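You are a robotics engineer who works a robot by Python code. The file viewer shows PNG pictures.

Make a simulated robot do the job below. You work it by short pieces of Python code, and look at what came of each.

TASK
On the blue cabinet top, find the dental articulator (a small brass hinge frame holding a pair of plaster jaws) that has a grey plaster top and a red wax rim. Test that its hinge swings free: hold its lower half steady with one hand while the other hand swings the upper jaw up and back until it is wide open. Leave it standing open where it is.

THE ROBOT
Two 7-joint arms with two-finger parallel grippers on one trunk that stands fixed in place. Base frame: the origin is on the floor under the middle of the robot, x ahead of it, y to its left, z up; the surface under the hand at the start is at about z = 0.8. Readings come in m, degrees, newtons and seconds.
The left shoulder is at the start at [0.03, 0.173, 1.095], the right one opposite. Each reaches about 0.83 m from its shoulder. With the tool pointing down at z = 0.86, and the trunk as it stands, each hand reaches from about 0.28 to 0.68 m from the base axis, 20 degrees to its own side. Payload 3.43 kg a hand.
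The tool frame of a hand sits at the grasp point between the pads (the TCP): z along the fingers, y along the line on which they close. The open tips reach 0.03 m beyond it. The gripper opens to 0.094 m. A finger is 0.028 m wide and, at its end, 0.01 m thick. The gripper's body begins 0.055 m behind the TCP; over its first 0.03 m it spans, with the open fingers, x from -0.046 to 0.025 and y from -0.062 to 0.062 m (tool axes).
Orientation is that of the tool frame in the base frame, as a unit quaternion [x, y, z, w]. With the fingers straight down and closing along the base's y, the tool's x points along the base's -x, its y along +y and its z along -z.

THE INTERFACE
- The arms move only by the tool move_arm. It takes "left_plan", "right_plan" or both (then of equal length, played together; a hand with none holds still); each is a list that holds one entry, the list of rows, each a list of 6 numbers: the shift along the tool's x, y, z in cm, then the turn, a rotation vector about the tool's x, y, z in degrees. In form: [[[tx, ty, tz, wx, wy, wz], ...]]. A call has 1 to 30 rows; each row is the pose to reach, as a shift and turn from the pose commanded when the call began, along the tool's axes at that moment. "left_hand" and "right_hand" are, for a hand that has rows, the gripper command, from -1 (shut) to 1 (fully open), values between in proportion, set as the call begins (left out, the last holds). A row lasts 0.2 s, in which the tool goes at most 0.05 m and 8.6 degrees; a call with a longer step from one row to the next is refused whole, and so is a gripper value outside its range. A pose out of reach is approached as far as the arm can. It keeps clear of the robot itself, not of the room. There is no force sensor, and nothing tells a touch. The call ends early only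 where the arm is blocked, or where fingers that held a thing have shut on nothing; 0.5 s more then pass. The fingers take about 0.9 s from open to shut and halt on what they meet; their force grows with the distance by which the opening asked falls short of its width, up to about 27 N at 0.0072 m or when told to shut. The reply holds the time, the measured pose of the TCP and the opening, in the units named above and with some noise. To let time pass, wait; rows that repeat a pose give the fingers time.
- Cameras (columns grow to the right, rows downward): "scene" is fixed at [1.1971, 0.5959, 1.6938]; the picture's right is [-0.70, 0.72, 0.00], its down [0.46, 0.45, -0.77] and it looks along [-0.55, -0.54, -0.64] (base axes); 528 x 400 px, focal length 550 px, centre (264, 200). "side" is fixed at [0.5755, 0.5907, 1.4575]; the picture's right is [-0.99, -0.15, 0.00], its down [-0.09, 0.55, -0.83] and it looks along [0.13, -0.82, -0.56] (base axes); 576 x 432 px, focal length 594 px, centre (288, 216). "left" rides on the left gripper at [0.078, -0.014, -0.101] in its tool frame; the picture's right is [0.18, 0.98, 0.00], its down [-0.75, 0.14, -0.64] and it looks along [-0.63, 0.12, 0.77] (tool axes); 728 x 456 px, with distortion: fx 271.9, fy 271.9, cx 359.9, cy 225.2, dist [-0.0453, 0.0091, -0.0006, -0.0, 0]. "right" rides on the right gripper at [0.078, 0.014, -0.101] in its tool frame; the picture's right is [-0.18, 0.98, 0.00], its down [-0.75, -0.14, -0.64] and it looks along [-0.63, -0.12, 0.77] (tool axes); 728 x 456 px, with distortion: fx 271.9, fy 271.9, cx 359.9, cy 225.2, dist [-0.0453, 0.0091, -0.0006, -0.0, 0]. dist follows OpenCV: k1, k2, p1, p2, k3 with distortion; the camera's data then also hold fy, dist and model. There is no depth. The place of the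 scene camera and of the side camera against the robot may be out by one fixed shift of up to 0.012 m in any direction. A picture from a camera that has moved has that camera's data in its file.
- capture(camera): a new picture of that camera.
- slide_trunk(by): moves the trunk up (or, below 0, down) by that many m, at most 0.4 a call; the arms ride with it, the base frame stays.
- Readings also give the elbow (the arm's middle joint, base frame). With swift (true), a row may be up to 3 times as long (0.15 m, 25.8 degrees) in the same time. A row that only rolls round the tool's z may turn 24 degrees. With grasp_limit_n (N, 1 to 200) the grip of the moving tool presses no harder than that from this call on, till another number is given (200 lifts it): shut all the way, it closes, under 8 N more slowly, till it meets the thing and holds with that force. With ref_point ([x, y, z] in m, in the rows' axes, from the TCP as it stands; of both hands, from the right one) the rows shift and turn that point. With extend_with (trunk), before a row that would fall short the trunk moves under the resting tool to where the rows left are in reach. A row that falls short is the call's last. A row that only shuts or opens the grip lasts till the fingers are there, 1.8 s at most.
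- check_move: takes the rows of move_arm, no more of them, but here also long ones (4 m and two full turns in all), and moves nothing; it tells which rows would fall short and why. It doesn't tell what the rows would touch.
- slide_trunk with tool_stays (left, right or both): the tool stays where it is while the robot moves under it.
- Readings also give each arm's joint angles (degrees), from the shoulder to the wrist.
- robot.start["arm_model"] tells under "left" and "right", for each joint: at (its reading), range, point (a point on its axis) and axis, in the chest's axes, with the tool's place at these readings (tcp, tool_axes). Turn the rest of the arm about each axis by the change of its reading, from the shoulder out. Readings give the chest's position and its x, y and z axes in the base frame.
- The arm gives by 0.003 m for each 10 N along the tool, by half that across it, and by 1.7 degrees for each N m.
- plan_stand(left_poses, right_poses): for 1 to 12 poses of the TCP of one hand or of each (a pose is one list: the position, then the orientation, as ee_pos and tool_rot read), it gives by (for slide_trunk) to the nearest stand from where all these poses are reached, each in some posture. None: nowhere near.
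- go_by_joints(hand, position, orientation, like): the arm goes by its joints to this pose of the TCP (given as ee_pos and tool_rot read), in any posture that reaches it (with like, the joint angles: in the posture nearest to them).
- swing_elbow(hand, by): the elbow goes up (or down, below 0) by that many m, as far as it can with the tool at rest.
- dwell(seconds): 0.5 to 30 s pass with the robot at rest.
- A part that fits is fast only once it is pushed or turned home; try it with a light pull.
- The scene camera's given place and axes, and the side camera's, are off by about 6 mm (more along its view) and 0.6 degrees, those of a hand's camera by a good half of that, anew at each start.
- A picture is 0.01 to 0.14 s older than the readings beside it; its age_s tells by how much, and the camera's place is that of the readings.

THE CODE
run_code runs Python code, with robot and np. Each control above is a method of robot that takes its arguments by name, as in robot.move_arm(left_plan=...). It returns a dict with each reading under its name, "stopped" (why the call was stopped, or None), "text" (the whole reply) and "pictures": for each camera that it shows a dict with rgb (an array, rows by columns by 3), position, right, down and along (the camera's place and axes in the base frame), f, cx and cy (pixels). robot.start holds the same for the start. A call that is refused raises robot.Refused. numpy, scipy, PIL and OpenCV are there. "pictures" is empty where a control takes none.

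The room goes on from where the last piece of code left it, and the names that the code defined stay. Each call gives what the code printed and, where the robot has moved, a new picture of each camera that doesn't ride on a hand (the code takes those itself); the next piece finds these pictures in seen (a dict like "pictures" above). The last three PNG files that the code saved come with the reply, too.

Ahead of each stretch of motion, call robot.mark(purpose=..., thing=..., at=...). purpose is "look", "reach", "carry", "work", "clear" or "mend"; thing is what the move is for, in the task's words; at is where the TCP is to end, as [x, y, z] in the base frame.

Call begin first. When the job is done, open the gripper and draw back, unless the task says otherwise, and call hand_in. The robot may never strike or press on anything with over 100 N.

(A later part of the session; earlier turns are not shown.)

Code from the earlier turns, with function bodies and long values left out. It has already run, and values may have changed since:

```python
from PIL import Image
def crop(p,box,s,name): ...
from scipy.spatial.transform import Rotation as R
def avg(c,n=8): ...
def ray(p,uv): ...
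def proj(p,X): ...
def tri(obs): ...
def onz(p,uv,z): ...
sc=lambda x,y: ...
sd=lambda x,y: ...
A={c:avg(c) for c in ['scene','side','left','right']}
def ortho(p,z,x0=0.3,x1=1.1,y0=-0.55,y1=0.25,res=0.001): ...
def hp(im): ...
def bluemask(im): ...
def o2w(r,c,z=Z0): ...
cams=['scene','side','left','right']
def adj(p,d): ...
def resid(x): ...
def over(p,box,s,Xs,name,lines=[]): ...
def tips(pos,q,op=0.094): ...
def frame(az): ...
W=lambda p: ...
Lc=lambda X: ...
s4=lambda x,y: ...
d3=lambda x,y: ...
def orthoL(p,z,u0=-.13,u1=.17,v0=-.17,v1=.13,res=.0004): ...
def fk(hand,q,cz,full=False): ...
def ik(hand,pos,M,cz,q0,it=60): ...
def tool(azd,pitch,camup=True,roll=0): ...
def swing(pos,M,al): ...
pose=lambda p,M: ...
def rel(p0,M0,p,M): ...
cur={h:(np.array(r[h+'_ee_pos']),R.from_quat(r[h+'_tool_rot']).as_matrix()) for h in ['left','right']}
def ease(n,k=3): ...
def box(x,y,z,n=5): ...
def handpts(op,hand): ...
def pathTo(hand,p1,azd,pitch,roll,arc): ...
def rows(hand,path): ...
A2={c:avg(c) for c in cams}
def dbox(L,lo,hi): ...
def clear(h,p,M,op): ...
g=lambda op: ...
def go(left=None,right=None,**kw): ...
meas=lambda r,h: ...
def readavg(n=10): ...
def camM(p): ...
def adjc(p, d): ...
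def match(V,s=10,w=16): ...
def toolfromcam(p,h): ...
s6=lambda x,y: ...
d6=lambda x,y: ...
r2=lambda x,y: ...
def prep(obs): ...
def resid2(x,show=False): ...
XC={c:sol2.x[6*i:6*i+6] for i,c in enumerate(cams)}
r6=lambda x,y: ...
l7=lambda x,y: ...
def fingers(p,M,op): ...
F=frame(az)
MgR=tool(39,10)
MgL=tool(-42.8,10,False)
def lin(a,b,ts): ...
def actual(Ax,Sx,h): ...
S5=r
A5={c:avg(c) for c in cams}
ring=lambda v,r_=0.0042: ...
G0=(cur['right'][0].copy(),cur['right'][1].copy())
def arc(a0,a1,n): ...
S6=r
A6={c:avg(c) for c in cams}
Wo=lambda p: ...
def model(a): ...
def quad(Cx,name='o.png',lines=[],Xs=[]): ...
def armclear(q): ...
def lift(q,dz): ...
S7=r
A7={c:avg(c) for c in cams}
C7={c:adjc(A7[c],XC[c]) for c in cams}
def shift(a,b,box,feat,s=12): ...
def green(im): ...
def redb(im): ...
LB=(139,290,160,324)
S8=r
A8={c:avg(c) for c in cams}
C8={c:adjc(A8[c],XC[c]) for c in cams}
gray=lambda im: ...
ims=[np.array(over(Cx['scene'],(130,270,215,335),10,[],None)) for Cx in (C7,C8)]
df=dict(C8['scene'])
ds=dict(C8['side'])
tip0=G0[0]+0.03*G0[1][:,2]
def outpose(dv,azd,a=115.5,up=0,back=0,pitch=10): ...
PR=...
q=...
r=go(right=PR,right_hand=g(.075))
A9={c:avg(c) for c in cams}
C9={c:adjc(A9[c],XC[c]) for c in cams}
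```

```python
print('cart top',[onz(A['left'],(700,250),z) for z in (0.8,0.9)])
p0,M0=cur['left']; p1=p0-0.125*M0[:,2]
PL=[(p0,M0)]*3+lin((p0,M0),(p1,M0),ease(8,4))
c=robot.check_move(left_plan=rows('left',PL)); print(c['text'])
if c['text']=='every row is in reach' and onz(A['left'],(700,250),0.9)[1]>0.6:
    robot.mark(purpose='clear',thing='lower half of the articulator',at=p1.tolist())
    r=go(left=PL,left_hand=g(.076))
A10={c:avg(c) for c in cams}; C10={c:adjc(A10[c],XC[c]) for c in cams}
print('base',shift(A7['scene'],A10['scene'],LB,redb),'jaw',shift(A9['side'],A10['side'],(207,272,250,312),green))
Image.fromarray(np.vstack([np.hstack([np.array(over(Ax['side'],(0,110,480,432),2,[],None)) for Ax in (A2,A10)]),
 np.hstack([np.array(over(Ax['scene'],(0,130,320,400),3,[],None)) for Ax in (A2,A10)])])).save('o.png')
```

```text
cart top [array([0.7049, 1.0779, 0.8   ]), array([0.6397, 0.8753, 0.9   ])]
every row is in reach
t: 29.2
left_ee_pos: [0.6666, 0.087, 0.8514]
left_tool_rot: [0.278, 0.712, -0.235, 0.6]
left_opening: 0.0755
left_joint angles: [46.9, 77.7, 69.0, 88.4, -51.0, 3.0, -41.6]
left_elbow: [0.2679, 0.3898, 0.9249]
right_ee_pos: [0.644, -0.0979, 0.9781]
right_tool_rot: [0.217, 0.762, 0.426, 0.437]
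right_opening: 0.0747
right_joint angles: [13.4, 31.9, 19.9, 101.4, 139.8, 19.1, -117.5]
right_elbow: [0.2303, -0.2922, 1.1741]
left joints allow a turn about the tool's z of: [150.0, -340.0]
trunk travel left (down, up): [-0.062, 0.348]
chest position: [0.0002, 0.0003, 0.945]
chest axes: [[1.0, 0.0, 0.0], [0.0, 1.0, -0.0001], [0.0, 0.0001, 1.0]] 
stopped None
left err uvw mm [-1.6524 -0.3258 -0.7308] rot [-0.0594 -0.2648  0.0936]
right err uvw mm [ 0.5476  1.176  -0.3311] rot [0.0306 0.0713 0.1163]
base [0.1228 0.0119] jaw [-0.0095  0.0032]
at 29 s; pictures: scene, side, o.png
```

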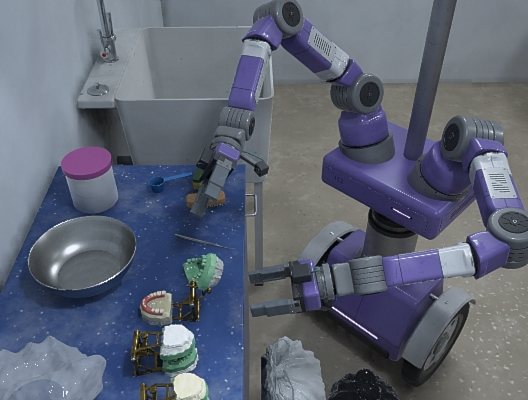

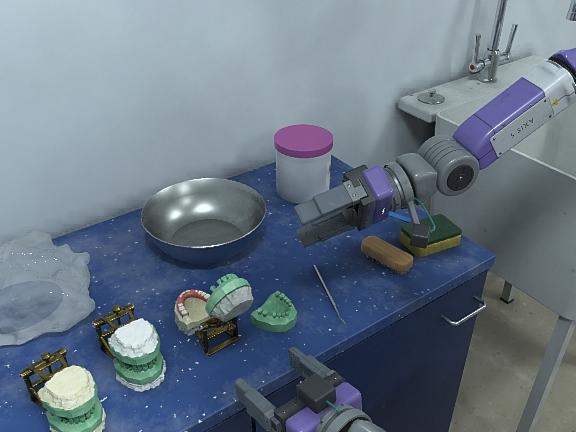

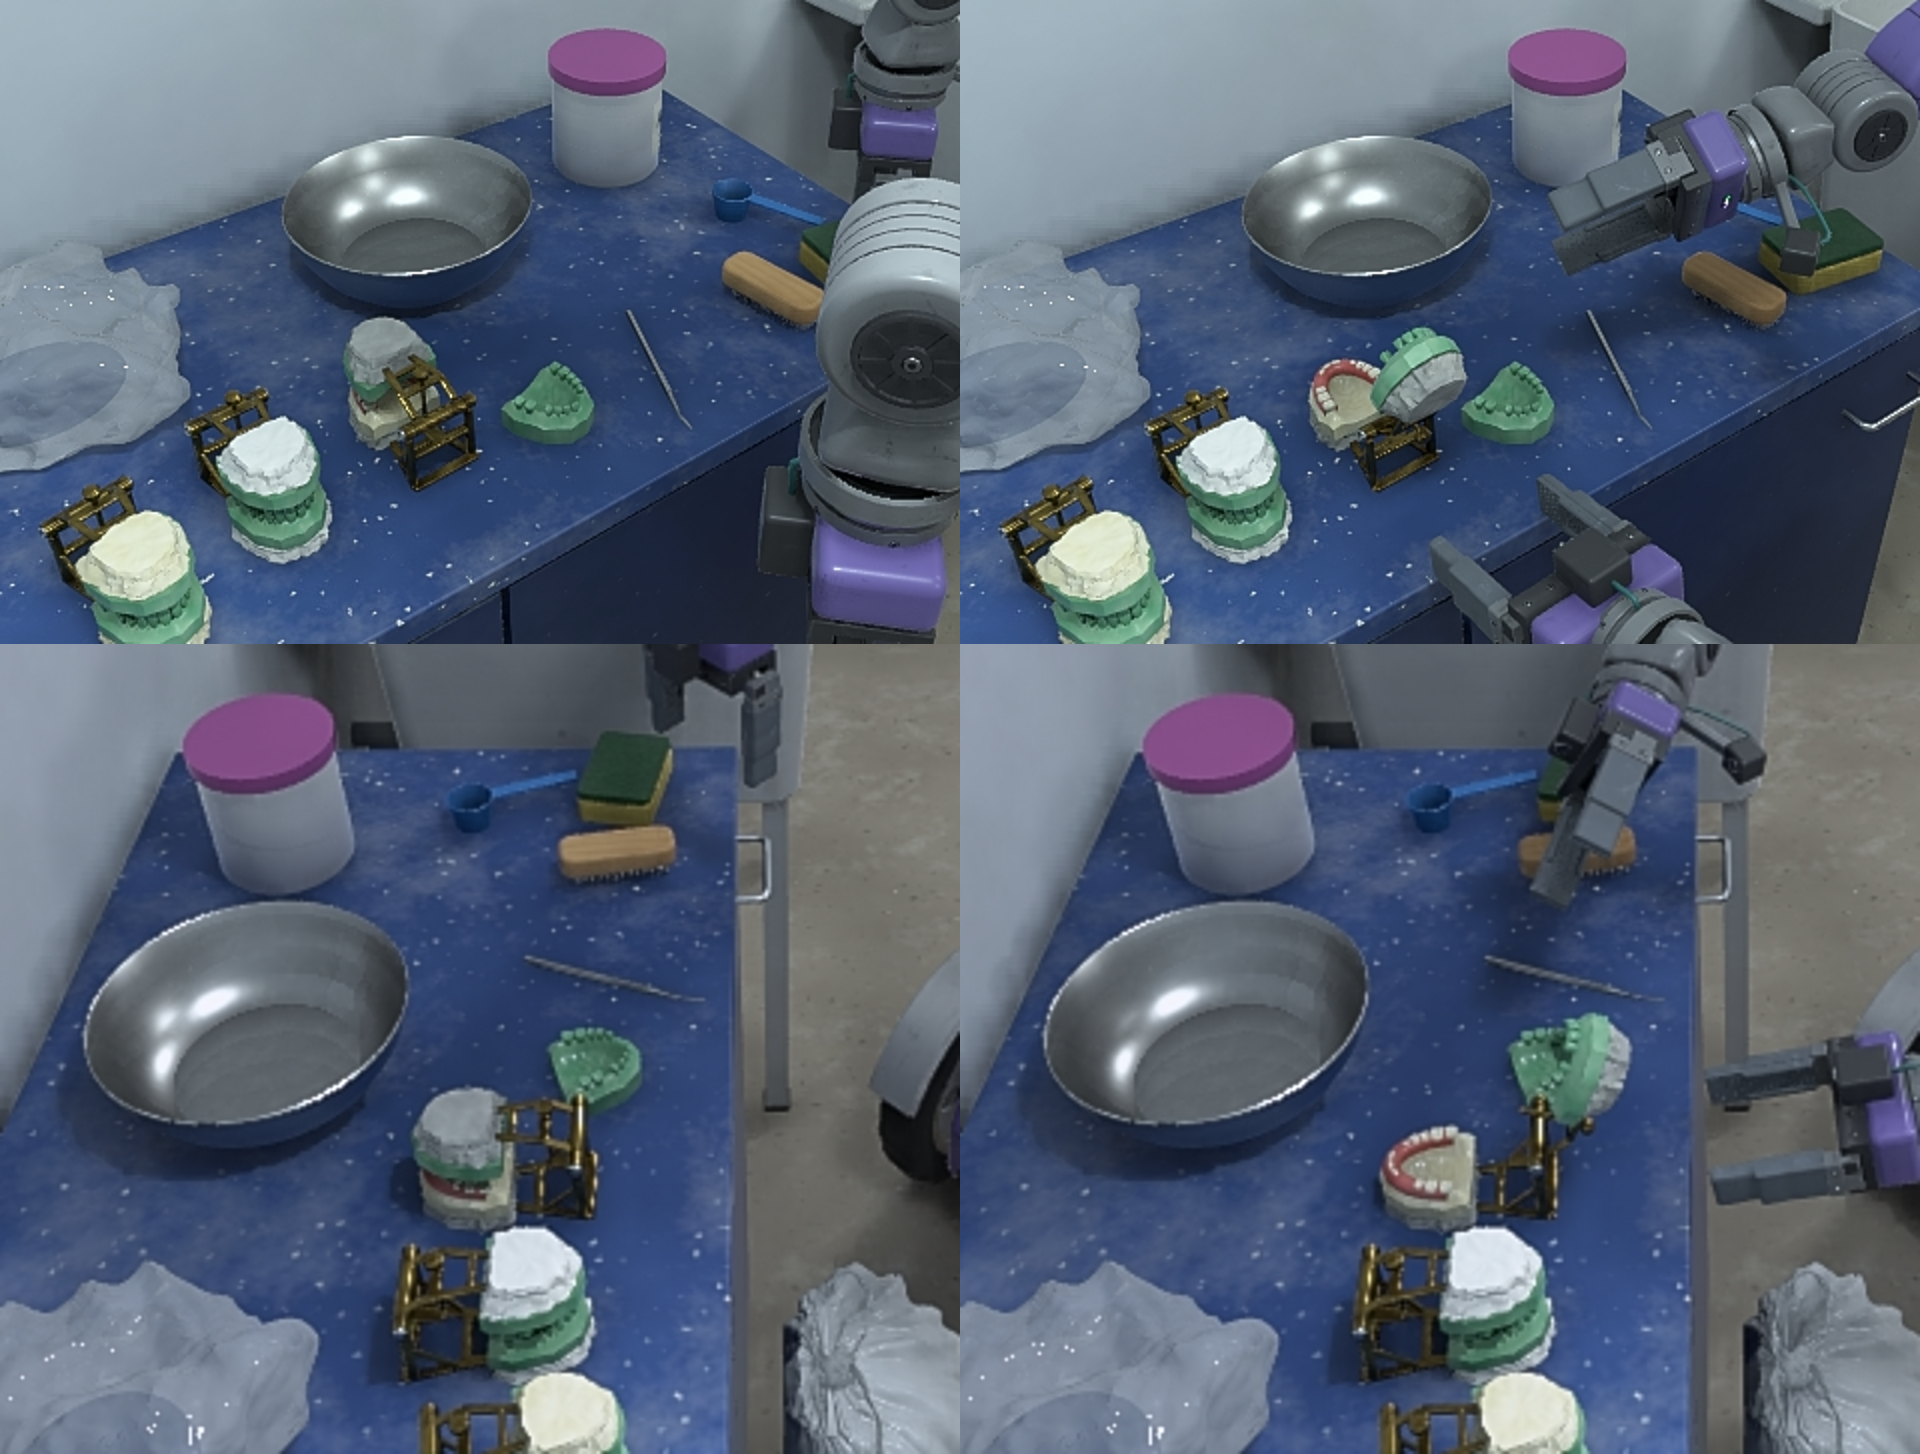

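Request:
hand_in()

```text
Handed in.
```

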